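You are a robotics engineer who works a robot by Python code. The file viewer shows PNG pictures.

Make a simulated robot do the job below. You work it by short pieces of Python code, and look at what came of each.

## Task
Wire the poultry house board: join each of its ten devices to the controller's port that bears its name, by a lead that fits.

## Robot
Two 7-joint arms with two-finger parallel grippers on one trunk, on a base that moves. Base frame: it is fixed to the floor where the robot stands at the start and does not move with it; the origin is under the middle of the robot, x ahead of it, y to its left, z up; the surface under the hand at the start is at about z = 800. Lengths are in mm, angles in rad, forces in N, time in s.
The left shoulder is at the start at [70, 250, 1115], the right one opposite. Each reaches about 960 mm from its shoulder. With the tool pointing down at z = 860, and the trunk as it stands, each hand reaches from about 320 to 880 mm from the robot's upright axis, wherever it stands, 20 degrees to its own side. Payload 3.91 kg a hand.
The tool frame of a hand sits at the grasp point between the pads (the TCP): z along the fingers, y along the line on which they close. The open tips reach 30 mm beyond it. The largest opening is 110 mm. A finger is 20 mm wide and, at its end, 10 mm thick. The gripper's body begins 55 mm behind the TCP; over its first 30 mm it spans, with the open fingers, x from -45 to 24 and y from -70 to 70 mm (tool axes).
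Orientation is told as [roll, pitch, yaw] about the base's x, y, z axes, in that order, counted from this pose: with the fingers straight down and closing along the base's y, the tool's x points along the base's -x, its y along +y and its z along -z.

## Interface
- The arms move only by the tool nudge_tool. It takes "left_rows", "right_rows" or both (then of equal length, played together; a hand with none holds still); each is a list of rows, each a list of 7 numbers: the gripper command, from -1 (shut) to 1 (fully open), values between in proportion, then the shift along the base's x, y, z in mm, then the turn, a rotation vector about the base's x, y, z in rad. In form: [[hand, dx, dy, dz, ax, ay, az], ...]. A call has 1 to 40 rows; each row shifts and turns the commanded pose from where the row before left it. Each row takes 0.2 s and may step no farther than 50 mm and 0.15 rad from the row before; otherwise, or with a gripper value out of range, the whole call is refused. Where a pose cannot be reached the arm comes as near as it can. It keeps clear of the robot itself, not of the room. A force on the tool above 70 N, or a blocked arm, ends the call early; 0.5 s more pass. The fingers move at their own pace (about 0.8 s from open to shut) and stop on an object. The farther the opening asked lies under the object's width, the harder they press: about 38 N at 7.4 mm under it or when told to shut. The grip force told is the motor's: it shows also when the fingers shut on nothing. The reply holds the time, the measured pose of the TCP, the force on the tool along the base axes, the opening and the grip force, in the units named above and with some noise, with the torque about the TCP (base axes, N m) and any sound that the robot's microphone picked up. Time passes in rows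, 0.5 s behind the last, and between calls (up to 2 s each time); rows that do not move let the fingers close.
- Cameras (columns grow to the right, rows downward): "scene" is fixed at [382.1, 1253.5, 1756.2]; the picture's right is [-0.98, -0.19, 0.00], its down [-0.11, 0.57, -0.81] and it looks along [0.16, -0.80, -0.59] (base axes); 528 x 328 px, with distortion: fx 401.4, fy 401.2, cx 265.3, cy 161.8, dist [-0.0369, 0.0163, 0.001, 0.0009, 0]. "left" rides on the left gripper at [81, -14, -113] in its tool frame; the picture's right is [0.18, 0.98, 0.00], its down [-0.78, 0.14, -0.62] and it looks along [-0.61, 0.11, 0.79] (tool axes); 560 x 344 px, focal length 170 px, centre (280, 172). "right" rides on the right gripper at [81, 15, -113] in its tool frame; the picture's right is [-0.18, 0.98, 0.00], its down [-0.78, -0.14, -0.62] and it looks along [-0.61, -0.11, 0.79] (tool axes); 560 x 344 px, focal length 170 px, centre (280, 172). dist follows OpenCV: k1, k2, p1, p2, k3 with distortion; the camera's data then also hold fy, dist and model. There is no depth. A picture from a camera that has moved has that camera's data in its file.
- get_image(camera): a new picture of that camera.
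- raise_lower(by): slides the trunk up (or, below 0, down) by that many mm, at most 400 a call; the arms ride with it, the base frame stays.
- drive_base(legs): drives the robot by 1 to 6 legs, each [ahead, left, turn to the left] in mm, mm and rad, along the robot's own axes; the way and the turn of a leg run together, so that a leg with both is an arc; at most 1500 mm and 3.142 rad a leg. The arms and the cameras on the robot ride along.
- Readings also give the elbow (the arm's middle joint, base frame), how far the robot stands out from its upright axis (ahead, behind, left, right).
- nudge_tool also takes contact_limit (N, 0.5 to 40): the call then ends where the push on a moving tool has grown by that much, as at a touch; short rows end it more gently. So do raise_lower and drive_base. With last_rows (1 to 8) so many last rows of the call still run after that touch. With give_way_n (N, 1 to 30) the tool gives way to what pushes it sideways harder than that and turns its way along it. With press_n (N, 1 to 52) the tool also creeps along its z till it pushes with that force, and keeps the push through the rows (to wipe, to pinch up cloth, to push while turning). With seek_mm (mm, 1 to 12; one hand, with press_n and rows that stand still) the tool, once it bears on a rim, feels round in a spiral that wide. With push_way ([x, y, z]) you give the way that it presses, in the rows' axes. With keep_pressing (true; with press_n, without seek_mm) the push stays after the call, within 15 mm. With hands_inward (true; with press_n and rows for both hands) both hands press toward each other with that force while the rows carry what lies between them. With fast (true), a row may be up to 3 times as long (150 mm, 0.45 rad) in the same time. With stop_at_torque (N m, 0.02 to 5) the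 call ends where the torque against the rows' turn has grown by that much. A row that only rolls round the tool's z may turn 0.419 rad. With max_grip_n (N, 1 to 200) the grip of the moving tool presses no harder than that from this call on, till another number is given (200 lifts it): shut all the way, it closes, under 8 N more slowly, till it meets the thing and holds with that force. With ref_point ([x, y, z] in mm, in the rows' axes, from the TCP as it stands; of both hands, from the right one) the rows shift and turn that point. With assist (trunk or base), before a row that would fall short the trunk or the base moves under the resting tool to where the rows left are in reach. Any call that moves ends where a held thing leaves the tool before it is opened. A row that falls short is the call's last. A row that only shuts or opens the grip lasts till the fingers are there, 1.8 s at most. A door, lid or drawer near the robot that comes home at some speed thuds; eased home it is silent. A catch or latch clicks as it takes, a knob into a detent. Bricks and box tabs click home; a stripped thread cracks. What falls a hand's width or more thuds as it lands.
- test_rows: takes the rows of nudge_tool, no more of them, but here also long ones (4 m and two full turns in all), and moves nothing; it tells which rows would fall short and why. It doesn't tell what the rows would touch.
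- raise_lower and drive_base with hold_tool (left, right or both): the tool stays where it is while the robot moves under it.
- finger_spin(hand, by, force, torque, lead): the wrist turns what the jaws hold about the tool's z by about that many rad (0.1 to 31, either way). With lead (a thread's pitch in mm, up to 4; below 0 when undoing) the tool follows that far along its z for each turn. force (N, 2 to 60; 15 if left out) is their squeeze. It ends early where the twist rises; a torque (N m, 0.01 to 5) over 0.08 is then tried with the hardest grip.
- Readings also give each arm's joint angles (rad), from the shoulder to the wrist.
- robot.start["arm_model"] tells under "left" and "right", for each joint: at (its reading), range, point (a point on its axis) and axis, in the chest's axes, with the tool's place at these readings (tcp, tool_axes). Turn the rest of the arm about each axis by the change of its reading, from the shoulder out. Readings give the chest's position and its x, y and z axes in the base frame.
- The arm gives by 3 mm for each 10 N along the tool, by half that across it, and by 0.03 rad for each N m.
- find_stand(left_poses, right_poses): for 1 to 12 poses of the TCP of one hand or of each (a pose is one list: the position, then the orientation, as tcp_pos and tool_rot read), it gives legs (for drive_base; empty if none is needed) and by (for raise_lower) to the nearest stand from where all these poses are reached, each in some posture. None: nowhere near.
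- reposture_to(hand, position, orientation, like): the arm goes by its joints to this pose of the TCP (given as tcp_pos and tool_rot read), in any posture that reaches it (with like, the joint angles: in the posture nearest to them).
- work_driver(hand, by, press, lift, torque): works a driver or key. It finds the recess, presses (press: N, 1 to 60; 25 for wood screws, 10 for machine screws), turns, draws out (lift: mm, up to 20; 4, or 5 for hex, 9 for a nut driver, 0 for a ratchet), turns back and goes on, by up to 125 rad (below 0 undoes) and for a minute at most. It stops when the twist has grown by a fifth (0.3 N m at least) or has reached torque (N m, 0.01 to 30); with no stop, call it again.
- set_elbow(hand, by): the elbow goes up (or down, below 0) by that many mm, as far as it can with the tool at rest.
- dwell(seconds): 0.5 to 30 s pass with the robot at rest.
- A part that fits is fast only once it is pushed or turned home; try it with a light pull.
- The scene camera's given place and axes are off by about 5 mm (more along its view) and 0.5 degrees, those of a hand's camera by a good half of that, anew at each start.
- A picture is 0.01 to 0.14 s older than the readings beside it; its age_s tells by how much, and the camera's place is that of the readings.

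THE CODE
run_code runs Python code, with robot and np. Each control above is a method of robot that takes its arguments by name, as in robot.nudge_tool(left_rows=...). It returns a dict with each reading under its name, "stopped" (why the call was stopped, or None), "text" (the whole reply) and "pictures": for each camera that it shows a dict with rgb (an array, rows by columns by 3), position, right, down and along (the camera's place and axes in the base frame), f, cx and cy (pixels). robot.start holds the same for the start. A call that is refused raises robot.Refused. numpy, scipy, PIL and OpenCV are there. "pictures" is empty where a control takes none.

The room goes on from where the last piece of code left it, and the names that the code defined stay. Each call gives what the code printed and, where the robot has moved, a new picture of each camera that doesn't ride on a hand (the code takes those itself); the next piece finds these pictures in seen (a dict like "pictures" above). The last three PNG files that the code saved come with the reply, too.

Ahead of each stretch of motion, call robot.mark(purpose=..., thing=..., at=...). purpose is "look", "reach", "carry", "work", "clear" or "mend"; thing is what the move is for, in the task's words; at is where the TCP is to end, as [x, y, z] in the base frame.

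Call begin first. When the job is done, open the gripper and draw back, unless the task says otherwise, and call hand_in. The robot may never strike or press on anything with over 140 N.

Request:
begin()

```text
The code runs in /workdir/runs/start0.
time_s: 0.0
left_tcp_pos: [615.0, 270.7, 1223.1]
left_tool_rot: [0.0, 0.002, 0.001]
left_force: [-0.2, -0.8, 0.3]
left_wrist_torque: [-0.01, 0.01, -0.03]
left_grip_width: 110.1
left_gripper_force: 0.1
left_joint angles: [2.002, 0.693, -1.447, 1.389, -1.295, 2.011, -2.361]
left_elbow: [361.2, 492.0, 1251.3]
right_tcp_pos: [487.2, -120.8, 1305.4]
right_tool_rot: [0.0, 0.002, 0.001]
right_force: [0.3, -0.1, -0.1]
right_wrist_torque: [0.0, -0.04, 0.0]
right_grip_width: 110.2
right_gripper_force: 0.0
right_joint angles: [2.203, 0.508, -1.4, 1.56, -0.974, 2.009, -1.902]
right_elbow: [359.2, -423.9, 1329.9]
trunk travel left (down, up): [-550.0, 390.0]
robot x, y, heading: [-1.7, -1.0, -0.005]
stands out: [673.0, 290.0, 568.0, 504.0]
chest position: [4.8, 1.6, 1114.7]
chest axes: [[1.0, 0.0, -0.004], [0.0, 1.0, -0.0004], [0.004, 0.0004, 1.0]]
at 0 s; pictures: scene
```

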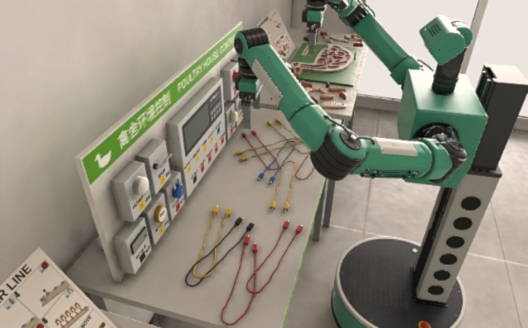

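```python
from PIL import Image
import cv2, json
print(robot.start.keys())
print(robot.start['text'])
print(json.dumps(robot.start['arm_model'],default=lambda o: np.asarray(o).tolist()))
def grab(cam, name=None, scale=2):
    r = robot.get_image(camera=cam)
    p = r['pictures'][cam]
    if name:
        im = Image.fromarray(p['rgb']); im = im.resize((im.width*scale, im.height*scale), Image.LANCZOS); im.save(name)
    return p
P={}
for c in ['scene','left','right']:
    P[c+'0']=grab(c,c+'0.png',3)
    print({k:v for k,v in P[c+'0'].items() if k!='rgb'})
```

```text
dict_keys(['stopped', 'text', 'time_s', 'left_tcp_pos', 'left_tool_rot', 'left_force', 'left_wrist_torque', 'left_grip_width', 'left_gripper_force', 'left_joint angles', 'left_elbow', 'right_tcp_pos', 'right_tool_rot', 'right_force', 'right_wrist_torque', 'right_grip_width', 'right_gripper_force', 'right_joint angles', 'right_elbow', 'trunk travel left (down, up)', 'robot x, y, heading', 'stands out', 'chest position', 'chest axes', 'pictures', 'arm_model'])
time_s: 0.0
left_tcp_pos: [615.0, 270.7, 1223.1]
left_tool_rot: [0.0, 0.002, 0.001]
left_force: [-0.2, -0.8, 0.3]
left_wrist_torque: [-0.01, 0.01, -0.03]
left_grip_width: 110.1
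left_gripper_force: 0.1
left_joint angles: [2.002, 0.693, -1.447, 1.389, -1.295, 2.011, -2.361]
left_elbow: [361.2, 492.0, 1251.3]
right_tcp_pos: [487.2, -120.8, 1305.4]
right_tool_rot: [0.0, 0.002, 0.001]
right_force: [0.3, -0.1, -0.1]
right_wrist_torque: [0.0, -0.04, 0.0]
right_grip_width: 110.2
right_gripper_force: 0.0
right_joint angles: [2.203, 0.508, -1.4, 1.56, -0.974, 2.009, -1.902]
right_elbow: [359.2, -423.9, 1329.9]
trunk travel left (down, up): [-550.0, 390.0]
robot x, y, heading: [-1.7, -1.0, -0.005]
stands out: [673.0, 290.0, 568.0, 504.0]
chest position: [4.8, 1.6, 1114.7]
chest axes: [[1.0, 0.0, -0.004], [0.0, 1.0, -0.0004], [0.004, 0.0004, 1.0]]
{"left": {"at": [2.00172, 0.69324, -1.4474, 1.38928, -1.29503, 2.01149, -2.36143], "range": [[-1.15192, 2.96706], [-0.40143, 2.56563], [-2.56563, 2.56563], [0.03491, 2.51327], [-2.86234, 2.86234], [-2.00713, 2.00713], [-3.00197, 3.00197]], "point": [[65.5, 173.9, 0.7], [65.5, 249.5, 0.7], [149.2, 326.2, 39.6], [355.0, 489.8, 138.0], [442.7, 429.9, 194.0], [603.9, 270.0, 302.4], [604.3, 270.0, 247.4]], "axis": [[0.0, -1.0, -0.0004], [-0.4213, -0.0004, 0.9069], [-0.6976, -0.6389, -0.3243], [0.4894, -0.0943, -0.8669], [-0.6407, 0.6355, -0.4308], [0.7025, 0.7117, 0.0051], [-0.007, -0.0003, 1.0]], "slides": [false, false, false, false, false, false, false], "tcp": [605.2, 270.0, 112.4], "tool_axes": [[-1.0, -0.0012, -0.007], [-0.0012, 1.0, 0.0003], [0.007, 0.0003, -1.0]]}, "right": {"at": [2.20278, 0.50841, -1.40028, 1.56032, -0.97302, 2.00975, -1.90328], "range": [[-1.15192, 2.96706], [-0.40143, 2.56563], [-2.56563, 2.56563], [0.03491, 2.51327], [-2.86234, 2.86234], [-2.00713, 2.00713], [-3.00197, 3.00197]], "point": [[65.5, -174.9, 0.5], [65.5, -250.5, 0.5], [149.9, -308.9, 62.7], [352.3, -428.1, 216.4], [400.9, -336.7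, 277.3], [474.5, -121.5, 384.8], [474.9, -121.5, 329.8]], "axis": [[0.0, -1.0, -0.0004], [0.594, 0.0004, -0.8044], [0.7027, -0.487, 0.5187], [-0.6519, -0.1486, 0.7436], [0.2925, 0.8555, 0.4274], [-0.9452, 0.3264, -0.0066], [0.0071, 0.0004, -1.0]], "slides": [false, false, false, false, false, false, false], "tcp": [475.9, -121.4, 194.8], "tool_axes": [[-1.0, 0.0001, -0.0071], [0.0001, 1.0, 0.0004], [0.0071, 0.0004, -1.0]]}}
{'position': array([ 382.1, 1253.5, 1756.2]), 'right': array([-0.9814, -0.1921,  0.    ]), 'down': array([-0.1126,  0.5749, -0.8105]), 'along': array([ 0.1557, -0.7954, -0.5858]), 'f': 401.4, 'cx': 265.3, 'cy': 161.8, 'fy': 401.2, 'dist': array([-0.0369,  0.0163,  0.001 ,  0.0009,  0.    ]), 'model': 'radial', 'age_s': 0.035}
{'position': array([ 533.8,  256.3, 1334.2]), 'right': array([-1.797e-01,  9.837e-01, -3.000e-04]), 'down': array([0.7758, 0.142 , 0.6148]), 'along': array([ 0.6048,  0.1102, -0.7887]), 'f': 170.4, 'cx': 280.0, 'cy': 172.0, 'age_s': 0.021}
{'position': array([ 405.7, -106.7, 1418.1]), 'right': array([ 0.1774,  0.9842, -0.0012]), 'down': array([ 0.7763, -0.1392,  0.6147]), 'along': array([ 0.6047, -0.11  , -0.7888]), 'f': 170.4, 'cx': 280.0, 'cy': 172.0, 'age_s': 0.024}
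at 0 s; pictures: scene0.png, left0.png, right0.png
```

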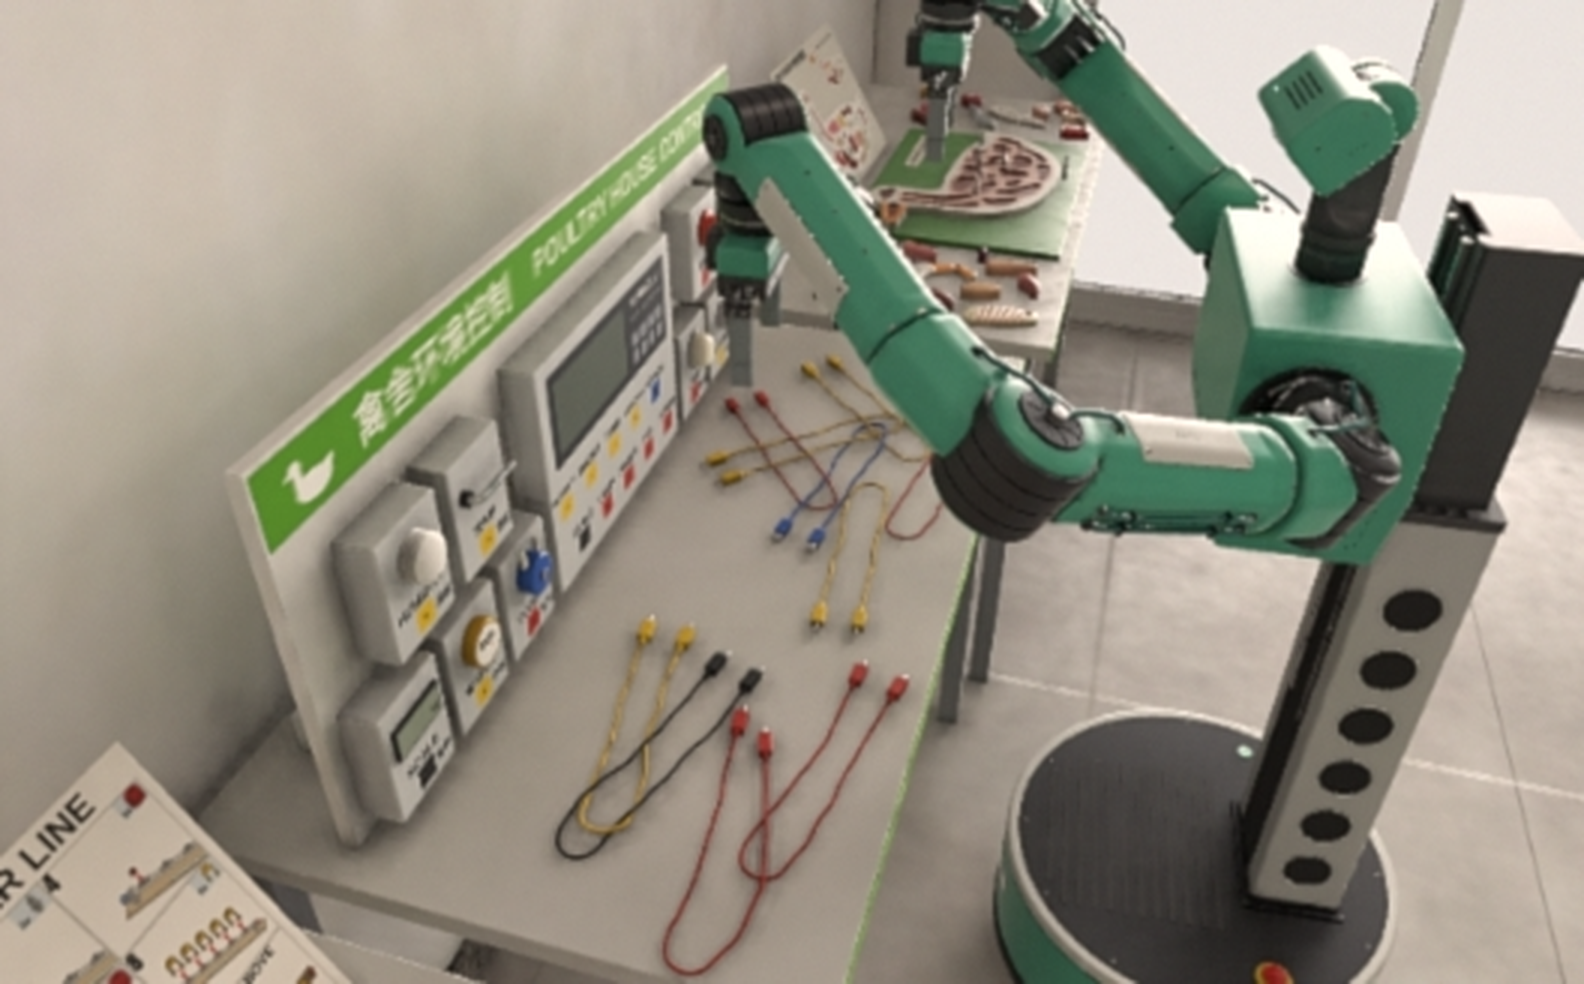

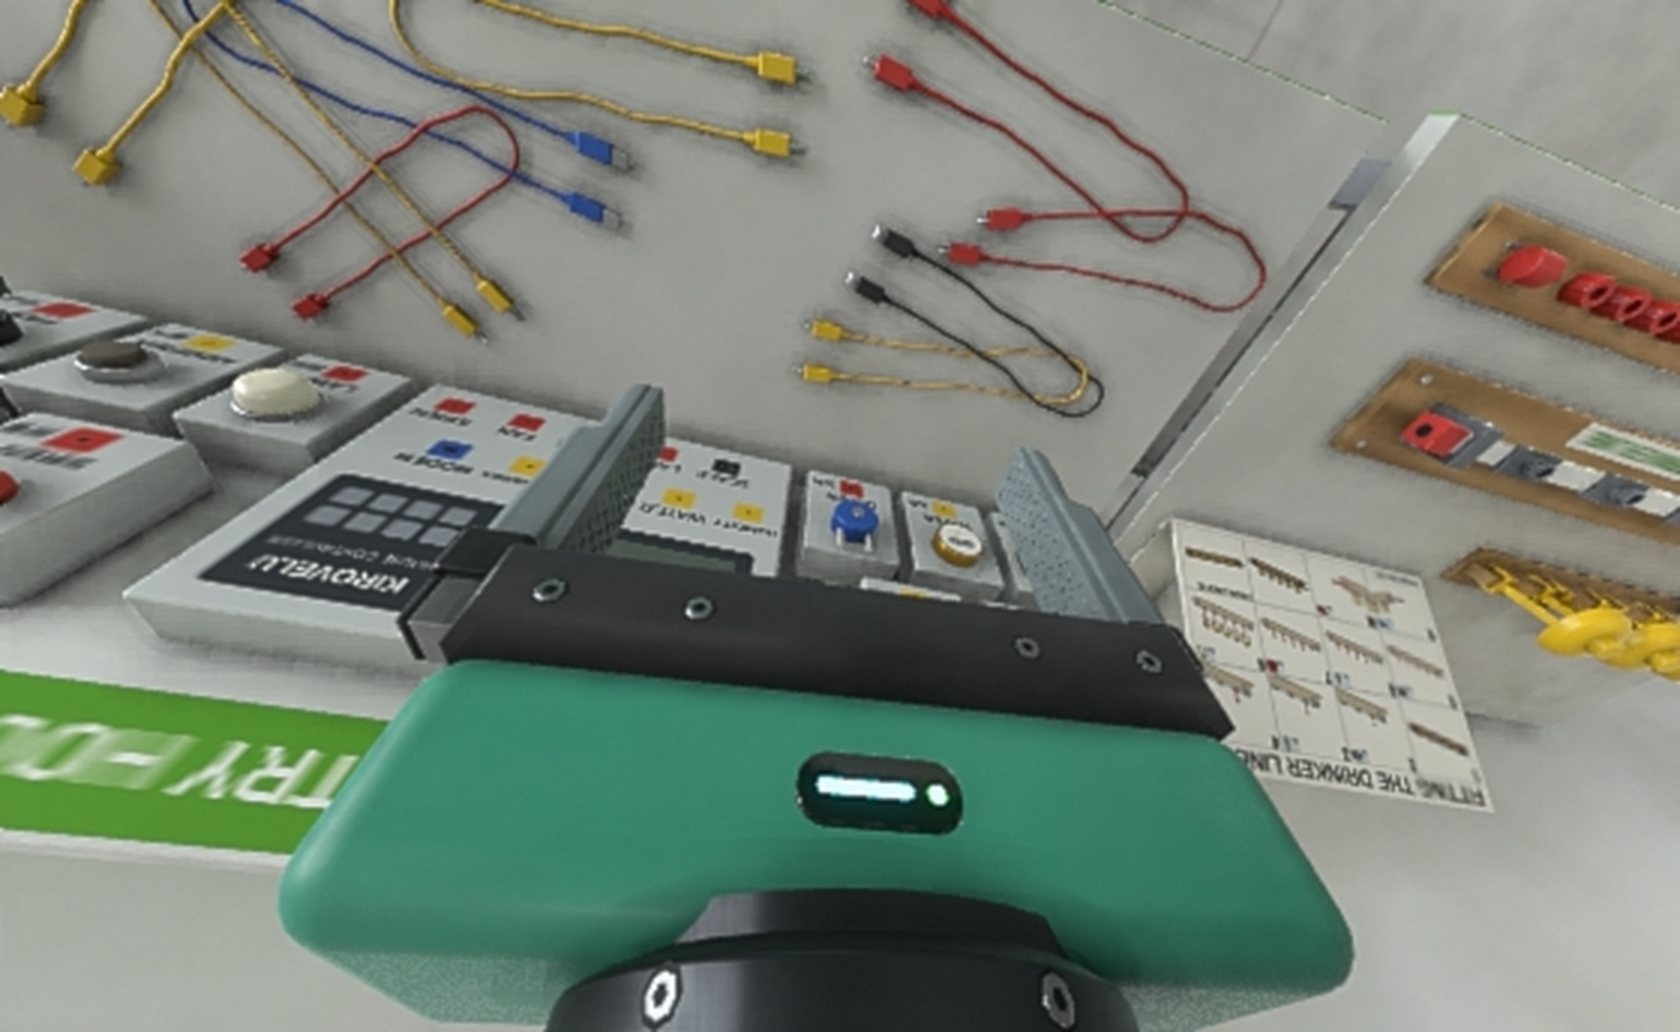

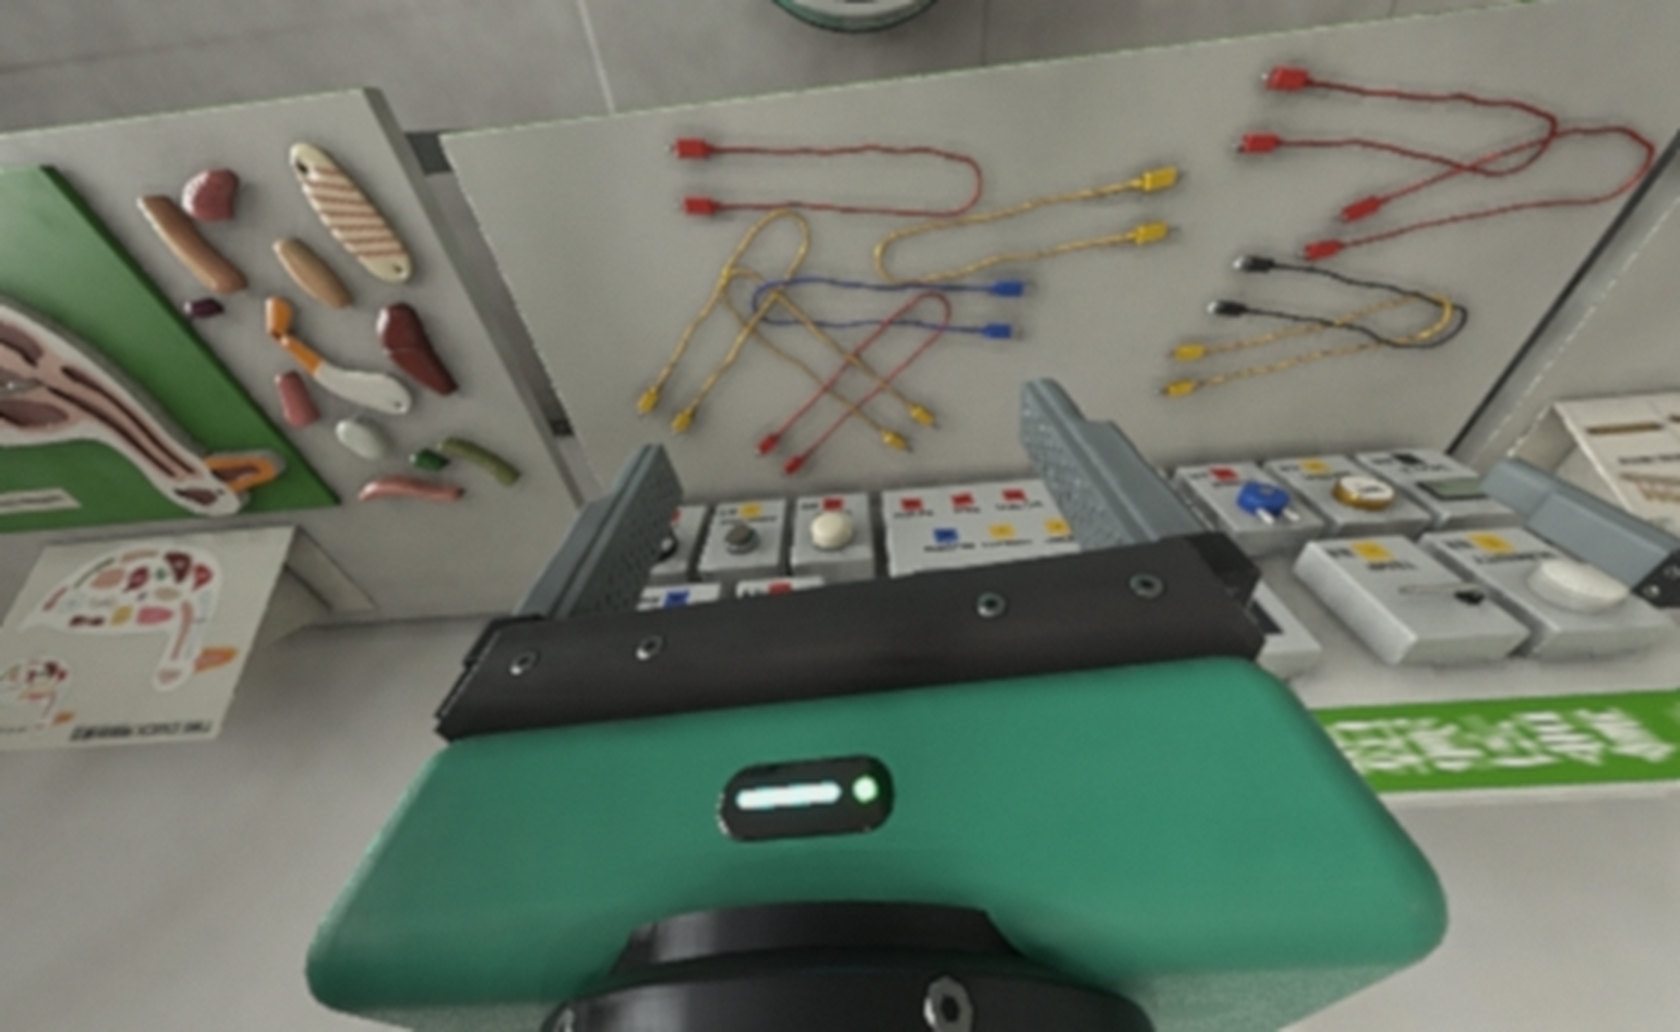

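```python
lib = r'''
import numpy as np, cv2, pickle
from PIL import Image, ImageDraw
from scipy.spatial.transform import Rotation as Rot
def axes(p):
    A=np.array([p['right'],p['down'],p['along']],float)
    U,S,V=np.linalg.svd(A); return U@V
def proj(p,X):
    X=np.asarray(X,float); c=(X-p['position'])@axes(p).T
    x=c[...,0]/c[...,2]; y=c[...,1]/c[...,2]
    if 'dist' in p:
        k1,k2,p1,p2,k3=p['dist']; r2=x*x+y*y; d=1+k1*r2+k2*r2*r2+k3*r2**3
        x,y=x*d+2*p1*x*y+p2*(r2+2*x*x), y*d+p1*(r2+2*y*y)+2*p2*x*y
    uv=np.stack([p['f']*x+p['cx'],p.get('fy',p['f'])*y+p['cy']],-1)
    uv[c[...,2]<=1]=-1e4
    return uv
def ray(p,uv):
    uv=np.asarray(uv,float)
    x=(uv[...,0]-p['cx'])/p['f']; y=(uv[...,1]-p['cy'])/p.get('fy',p['f'])
    if 'dist' in p:
        k1,k2,p1,p2,k3=p['dist']; x0,y0=x,y
        for i in range(8):
            r2=x*x+y*y; d=1+k1*r2+k2*r2*r2+k3*r2**3
            x,y=(x0-2*p1*x*y-p2*(r2+2*x*x))/d,(y0-p1*(r2+2*y*y)-2*p2*x*y)/d
    d=np.stack([x,y,np.ones_like(x)],-1)@axes(p)
    return d/np.linalg.norm(d,axis=-1,keepdims=True)
def onplane(p,uv,p0,n):
    d=ray(p,uv); n=np.asarray(n,float); t=((np.asarray(p0,float)-p['position'])@n)/(d@n)
    return p['position']+d*np.asarray(t)[...,None]
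def onz(p,uv,z): return onplane(p,uv,[0,0,z],[0,0,1])
def tri(obs):
    A=np.zeros((3,3));b=np.zeros(3)
    for p,uv in obs:
        d=ray(p,uv); M=np.eye(3)-np.outer(d,d); A+=M; b+=M@p['position']
    X=np.linalg.solve(A,b)
    return X,[np.round(proj(p,X)-np.array(uv),1).tolist() for p,uv in obs]
def ortho(p,o,eu,ev,ur,vr,s,interp=cv2.INTER_CUBIC):
    # picture: column ~ u from ur[0] to ur[1], row ~ v from vr[0] to vr[1]; s px per mm
    nu=int(abs(ur[1]-ur[0])*s); nv=int(abs(vr[1]-vr[0])*s)
    u=ur[0]+np.sign(ur[1]-ur[0])*(np.arange(nu))/s; v=vr[0]+np.sign(vr[1]-vr[0])*(np.arange(nv))/s
    U,V=np.meshgrid(u,v); X=np.asarray(o,float)+U[...,None]*np.asarray(eu,float)+V[...,None]*np.asarray(ev,float)
    uv=proj(p,X).astype(np.float32)
    return cv2.remap(p['rgb'],uv[...,0],uv[...,1],interp)
def grid(img,ur,vr,s,step,line=False):
    im=Image.fromarray(np.clip(img,0,255).astype(np.uint8)); d=ImageDraw.Draw(im,'RGBA')
    for k,(r,) in enumerate([(ur,),(vr,)]):
        for t in np.arange(np.ceil(min(r)/step)*step,max(r)+1e-6,step):
            c=abs(t-r[0])*s
            if k==0: d.line([(c,0),(c,im.height if line else 8)],fill=(0,255,255,70 if line else 255)); d.text((c+2,8),'%g'%t,fill=(255,0,255))
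            else: d.line([(0,c),(im.width if line else 8,c)],fill=(0,255,255,70 if line else 255)); d.text((10,c+1),'%g'%t,fill=(255,0,255))
    return im
def crop(p,x0,y0,x1,y1,s=6,step=10,line=False):
    u=x0+np.arange(int((x1-x0)*s))/s; v=y0+np.arange(int((y1-y0)*s))/s
    U,V=np.meshgrid(u.astype(np.float32),v.astype(np.float32))
    return grid(cv2.remap(p['rgb'],U,V,cv2.INTER_LANCZOS4),(x0,x1),(y0,y1),s,step,line)
def hcat(ims):
    W=sum(i.width for i in ims);H=max(i.height for i in ims);o=Image.new('RGB',(W,H));x=0
    for i in ims:o.paste(i,(x,0));x+=i.width
    return o
def vcat(ims):
    W=max(i.width for i in ims);H=sum(i.height for i in ims);o=Image.new('RGB',(W,H));y=0
    for i in ims:o.paste(i,(0,y));y+=i.height
    return o
'''
open('lib.py','w').write(lib); exec(lib)
np.set_printoptions(suppress=True,precision=2,linewidth=160)
def avg(cam,n=6):
    ps=[robot.get_image(camera=cam)['pictures'][cam] for i in range(n)]
    p=dict(ps[-1]); p['rgb']=np.mean([q['rgb'].astype(np.float32) for q in ps],0).astype(np.float32)
    for k in ['position','right','down','along']: p[k]=np.mean([q[k] for q in ps],0)
    p['cam']=cam
    return p
for c in ['scene','left','right']: P[c+'0']=avg(c,8)
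r=robot.get_image(camera='left'); print(r.keys(), r['text'])
for c in ['scene','left','right']:
    ur=(800,-500);vr=(850,300)
    grid(ortho(P[c+'0'],[0,0,805],[0,1,0],[1,0,0],ur,vr,1.4),ur,vr,1.4,50,True).save(c+'_o.png')
```

```text
dict_keys(['stopped', 'text', 'taken', 'pictures']) taken
at 0 s; pictures: scene_o.png, left_o.png, right_o.png
```

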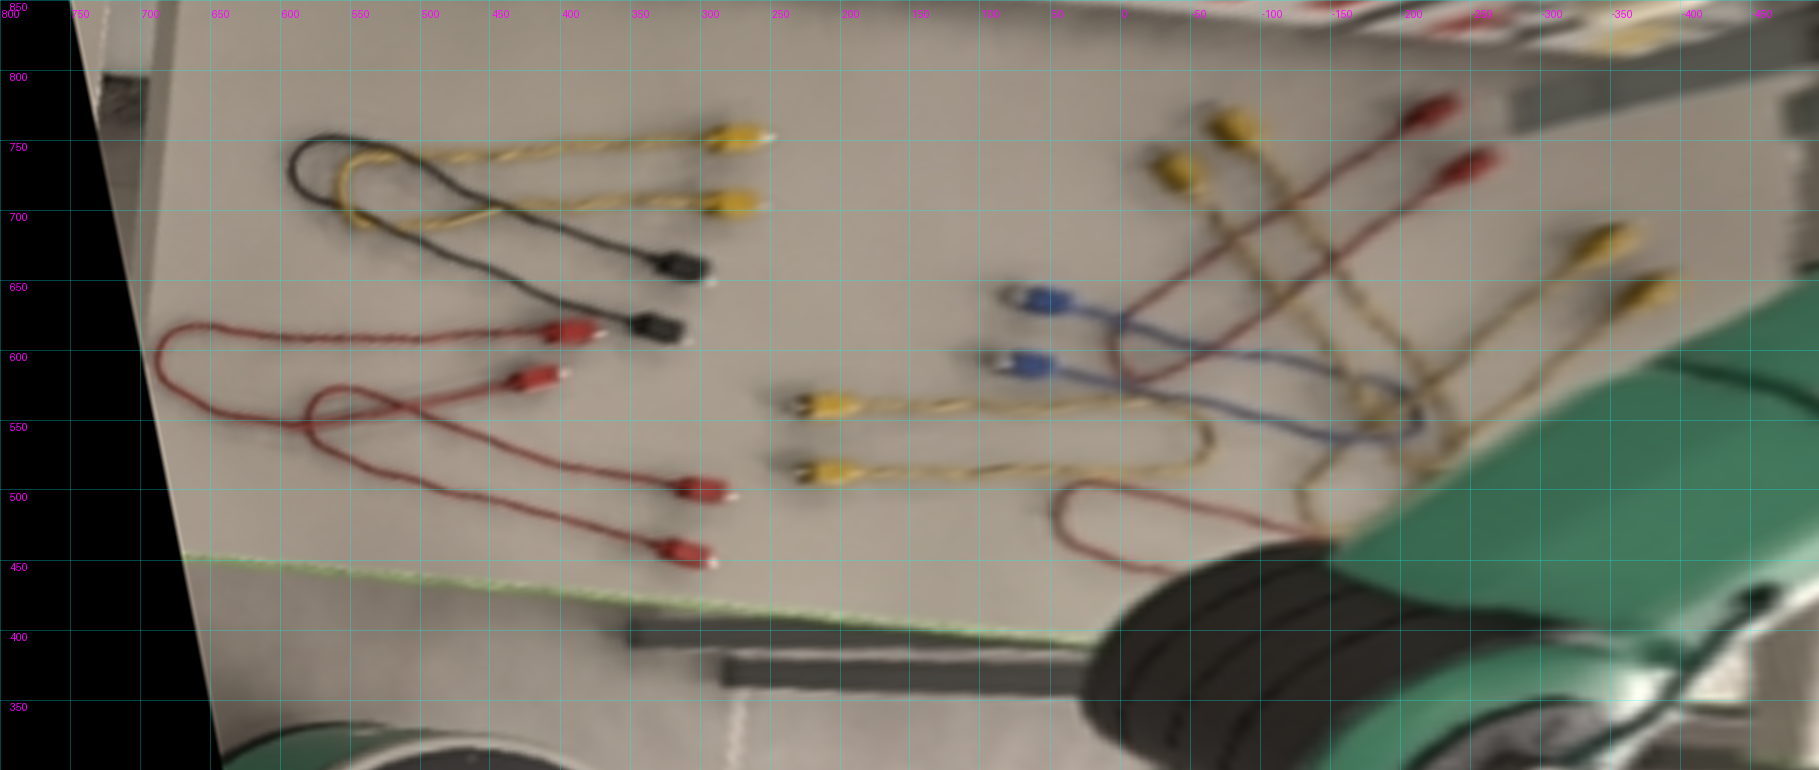

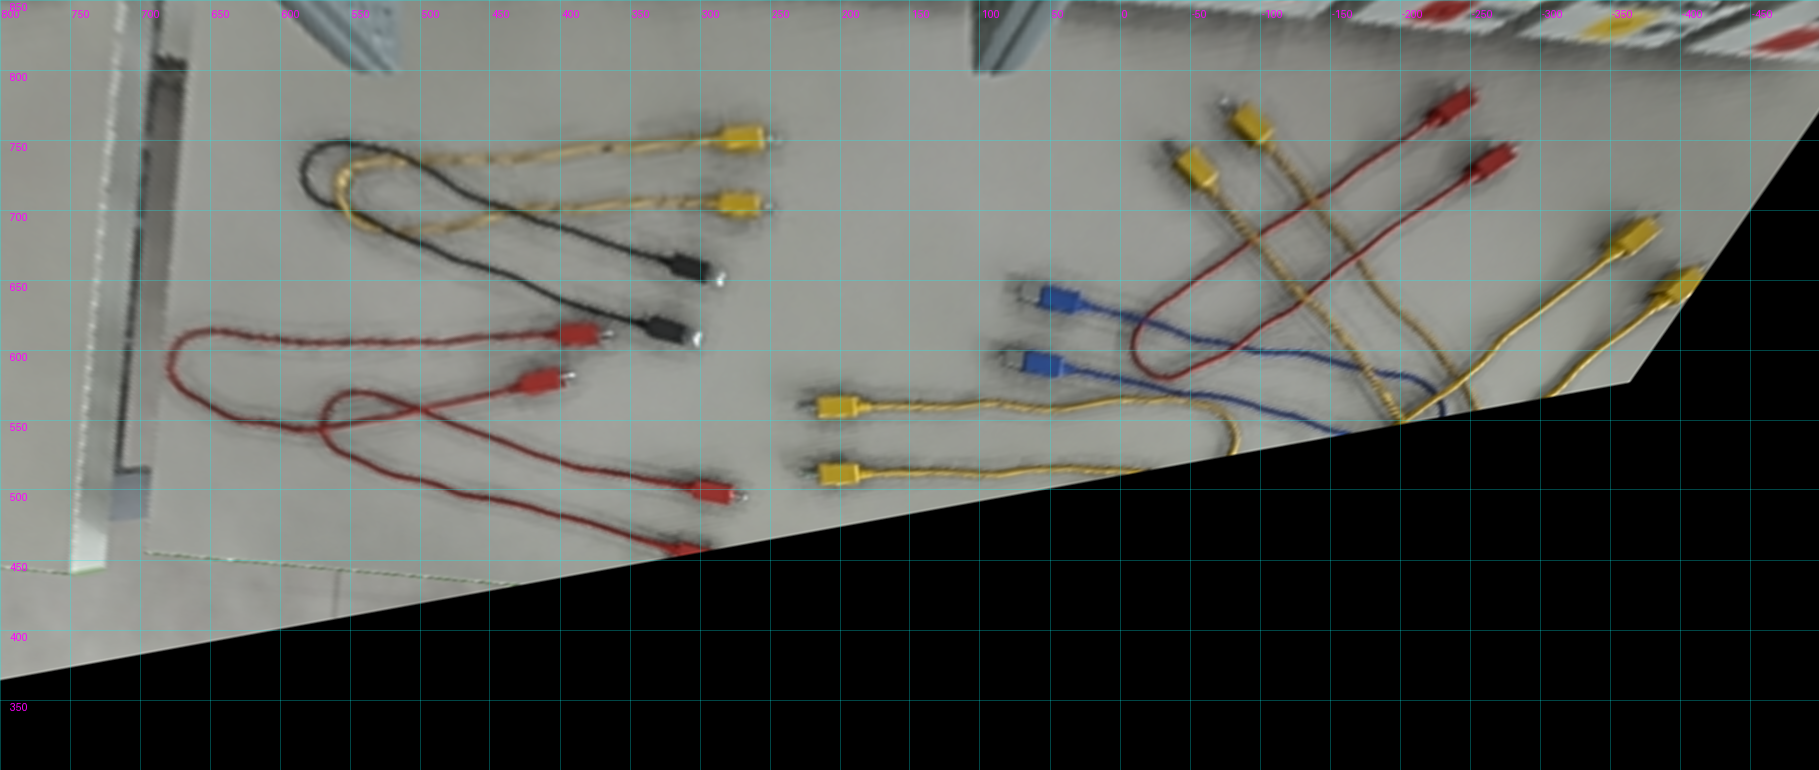

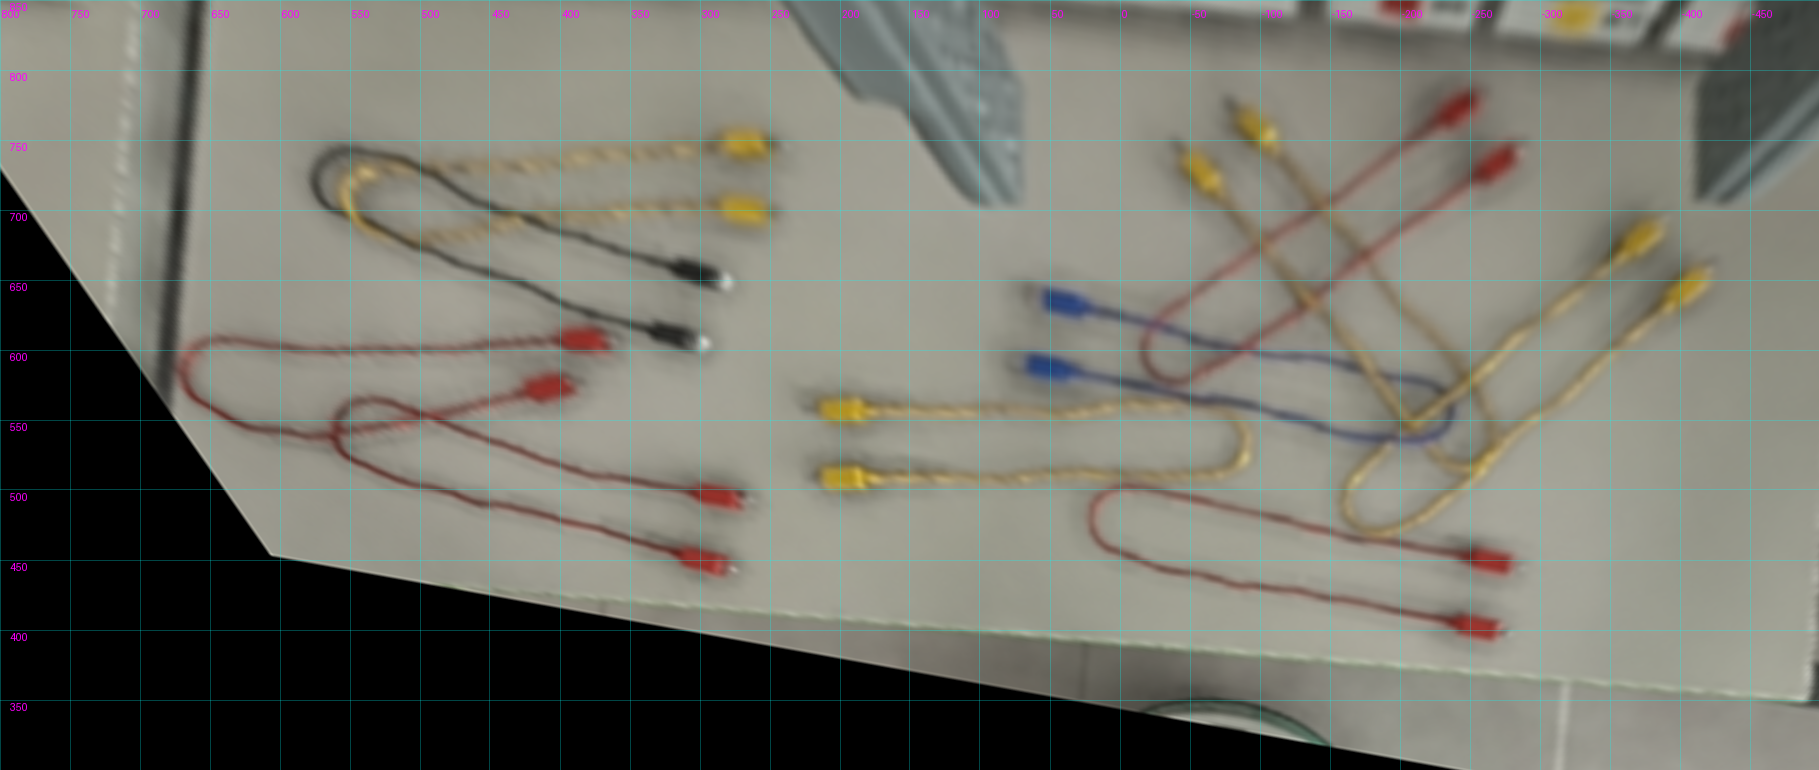

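```python
crop(P['scene0'],100,60,260,290,5,10).save('a.png')
crop(P['left0'],0,80,345,215,5,10).save('b.png')
crop(P['right0'],200,140,540,225,5,10).save('c.png')
```

```text
at 0 s; pictures: a.png, b.png, c.png
```

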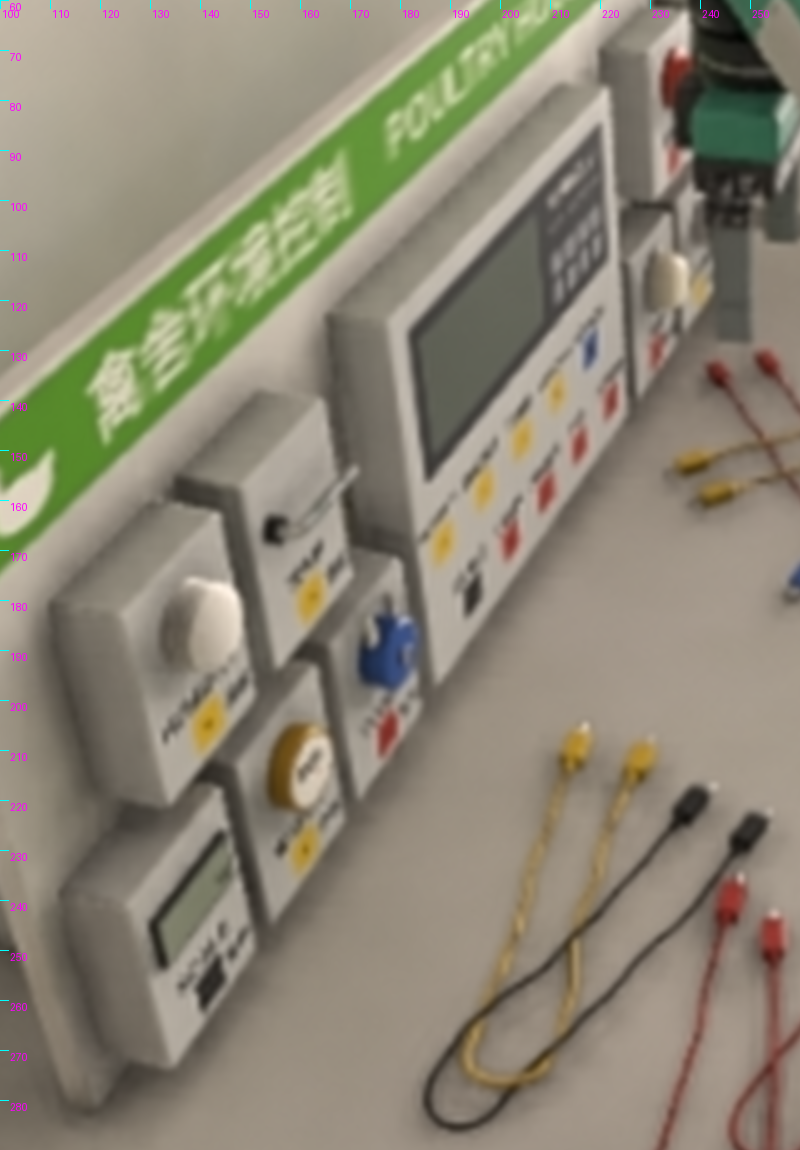

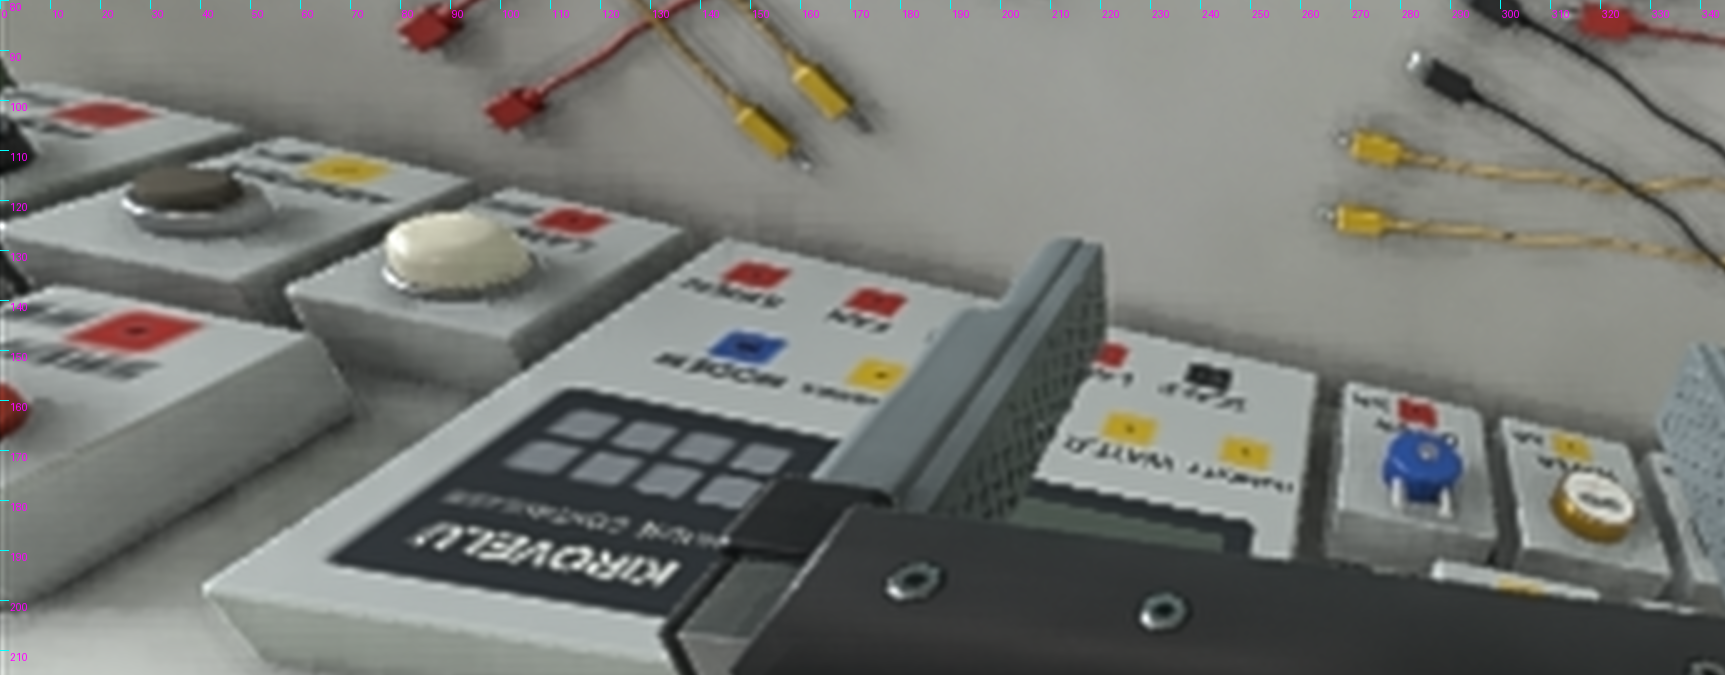

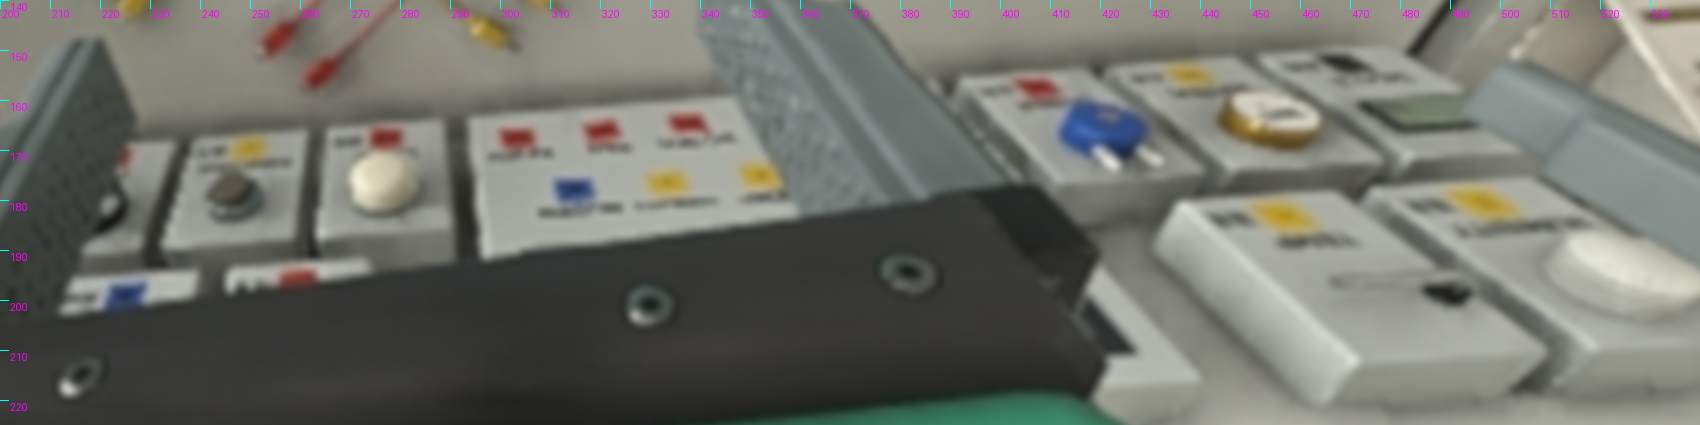

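```python
S,L,R_=P['scene0'],P['left0'],P['right0']
def s_(x,y): return (S,(100+x/5,60+y/5))
def l_(x,y): return (L,(x/5,80+y/5))
def r_(x,y): return (R_,(200+x/5,140+y/5))
obs={
'c_hum':[s_(443,543),l_(1246,453)],
'c_water':[s_(484,490),l_(1129,429)],
'c_temp':[s_(522,440),r_(762,175)],
'c_amm':[s_(557,393),l_(880,375),r_(667,182)],
'c_modem':[s_(590,349),l_(747,346),r_(574,189)],
'c_scale':[s_(472,596),l_(1209,377)],
'c_lamp':[s_(511,541),l_(1106,354)],
'c_valve':[s_(546,492),r_(688,124)],
'c_fan':[s_(579,445),l_(875,301),r_(602,131)],
'c_siren':[s_(611,401),l_(756,274),r_(517,138)],
'd_hum':[s_(209,724),r_(1483,203)],
'd_temp':[s_(311,597),r_(1283,215)],
'd_scale':[s_(210,985),r_(1345,62)],
'd_water':[s_(305,851),l_(1571,446),r_(1187,75)],
'd_valve':[s_(388,734),l_(1417,412),r_(1036,88)],
'd_lamp':[s_(656,352),l_(572,220),r_(386,138)],
'd_amm':[s_(701,290),l_(345,169),r_(250,148)],
'd_siren':[l_(135,330),r_(297,279)],
}
T0={}
for k,o in obs.items():
    T0[k],e=tri(o); print(k,T0[k],e)
X=np.array(list(T0.values())); c=X.mean(0); u,s,vt=np.linalg.svd(X-c); n=vt[2]*np.sign(vt[2][0]); print(c,n*100,(X-c)@n)
eu=np.cross([0,0,1],n); eu/=np.linalg.norm(eu); ev=np.cross(n,eu); print(eu,ev)
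for cn in ['scene','left','right']:
    ur=(520,-620);vr=(330,-120)
    grid(ortho(P[cn+'0'],c,eu,ev,ur,vr,1.6),ur,vr,1.6,50,False).save(cn+'_o.png')
```

```text
c_hum [853.52 221.52 930.65] [[-0.2, -0.2], [0.1, -0.3]]
c_water [848.24 153.02 929.13] [[-0.3, -0.3], [0.2, -0.6]]
c_temp [841.34  85.68 927.98] [[-0.2, -0.2], [-0.0, -0.2]]
c_amm [836.49  16.56 927.85] [[-0.3, -0.4], [0.4, -0.5], [-0.1, -0.1]]
c_modem [830.63 -51.77 927.51] [[-0.4, -0.5], [0.4, -0.4], [-0.1, -0.3]]
c_scale [852.77 186.72 857.31] [[-0.2, -0.2], [0.1, -0.3]]
c_lamp [844.8  121.4  860.37] [[-0.2, -0.2], [0.1, -0.4]]
c_valve [839.94  50.74 856.5 ] [[-0.2, -0.1], [0.0, -0.2]]
c_fan [834.53 -18.39 856.71] [[-0.3, -0.4], [0.4, -0.2], [-0.1, -0.2]]
c_siren [828.43 -86.61 856.63] [[-0.5, -0.5], [0.2, -0.3], [-0.0, -0.4]]
d_hum [ 876.67  505.85 1008.76] [[0.4, 0.4], [0.0, 0.5]]
d_temp [ 866.49  386.89 1007.79] [[0.4, 0.3], [0.0, 0.5]]
d_scale [882.32 556.53 847.32] [[1.0, 0.7], [-0.1, 0.9]]
d_water [873.32 441.92 845.73] [[0.4, 0.4], [-0.3, -0.1], [0.3, 0.5]]
d_valve [863.76 327.56 845.5 ] [[-0.1, 0.1], [-0.2, -0.3], [0.3, 0.2]]
d_lamp [ 819.72 -194.57  841.82] [[-0.5, -0.7], [0.8, -0.3], [-0.1, -0.5]]
d_amm [ 808.68 -309.41  842.37] [[-0.6, -0.9], [1.1, -0.5], [-0.1, -0.6]]
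d_siren [ 812.54 -252.61 1006.26] [[0.2, -0.4], [0.0, 0.3]]
[845.23 118.95 898.68] [99.64 -8.44  1.18] [-0.03  0.48 -0.72  0.27  0.2   1.3  -1.1  -0.01  0.44  0.12 -0.04 -0.16 -0.59  0.09  0.23  0.37 -0.92  0.06]
[ 0.08  1.   -0.  ] [-0.01  0.    1.  ]
at 0 s; pictures: scene_o.png, left_o.png, right_o.png
```

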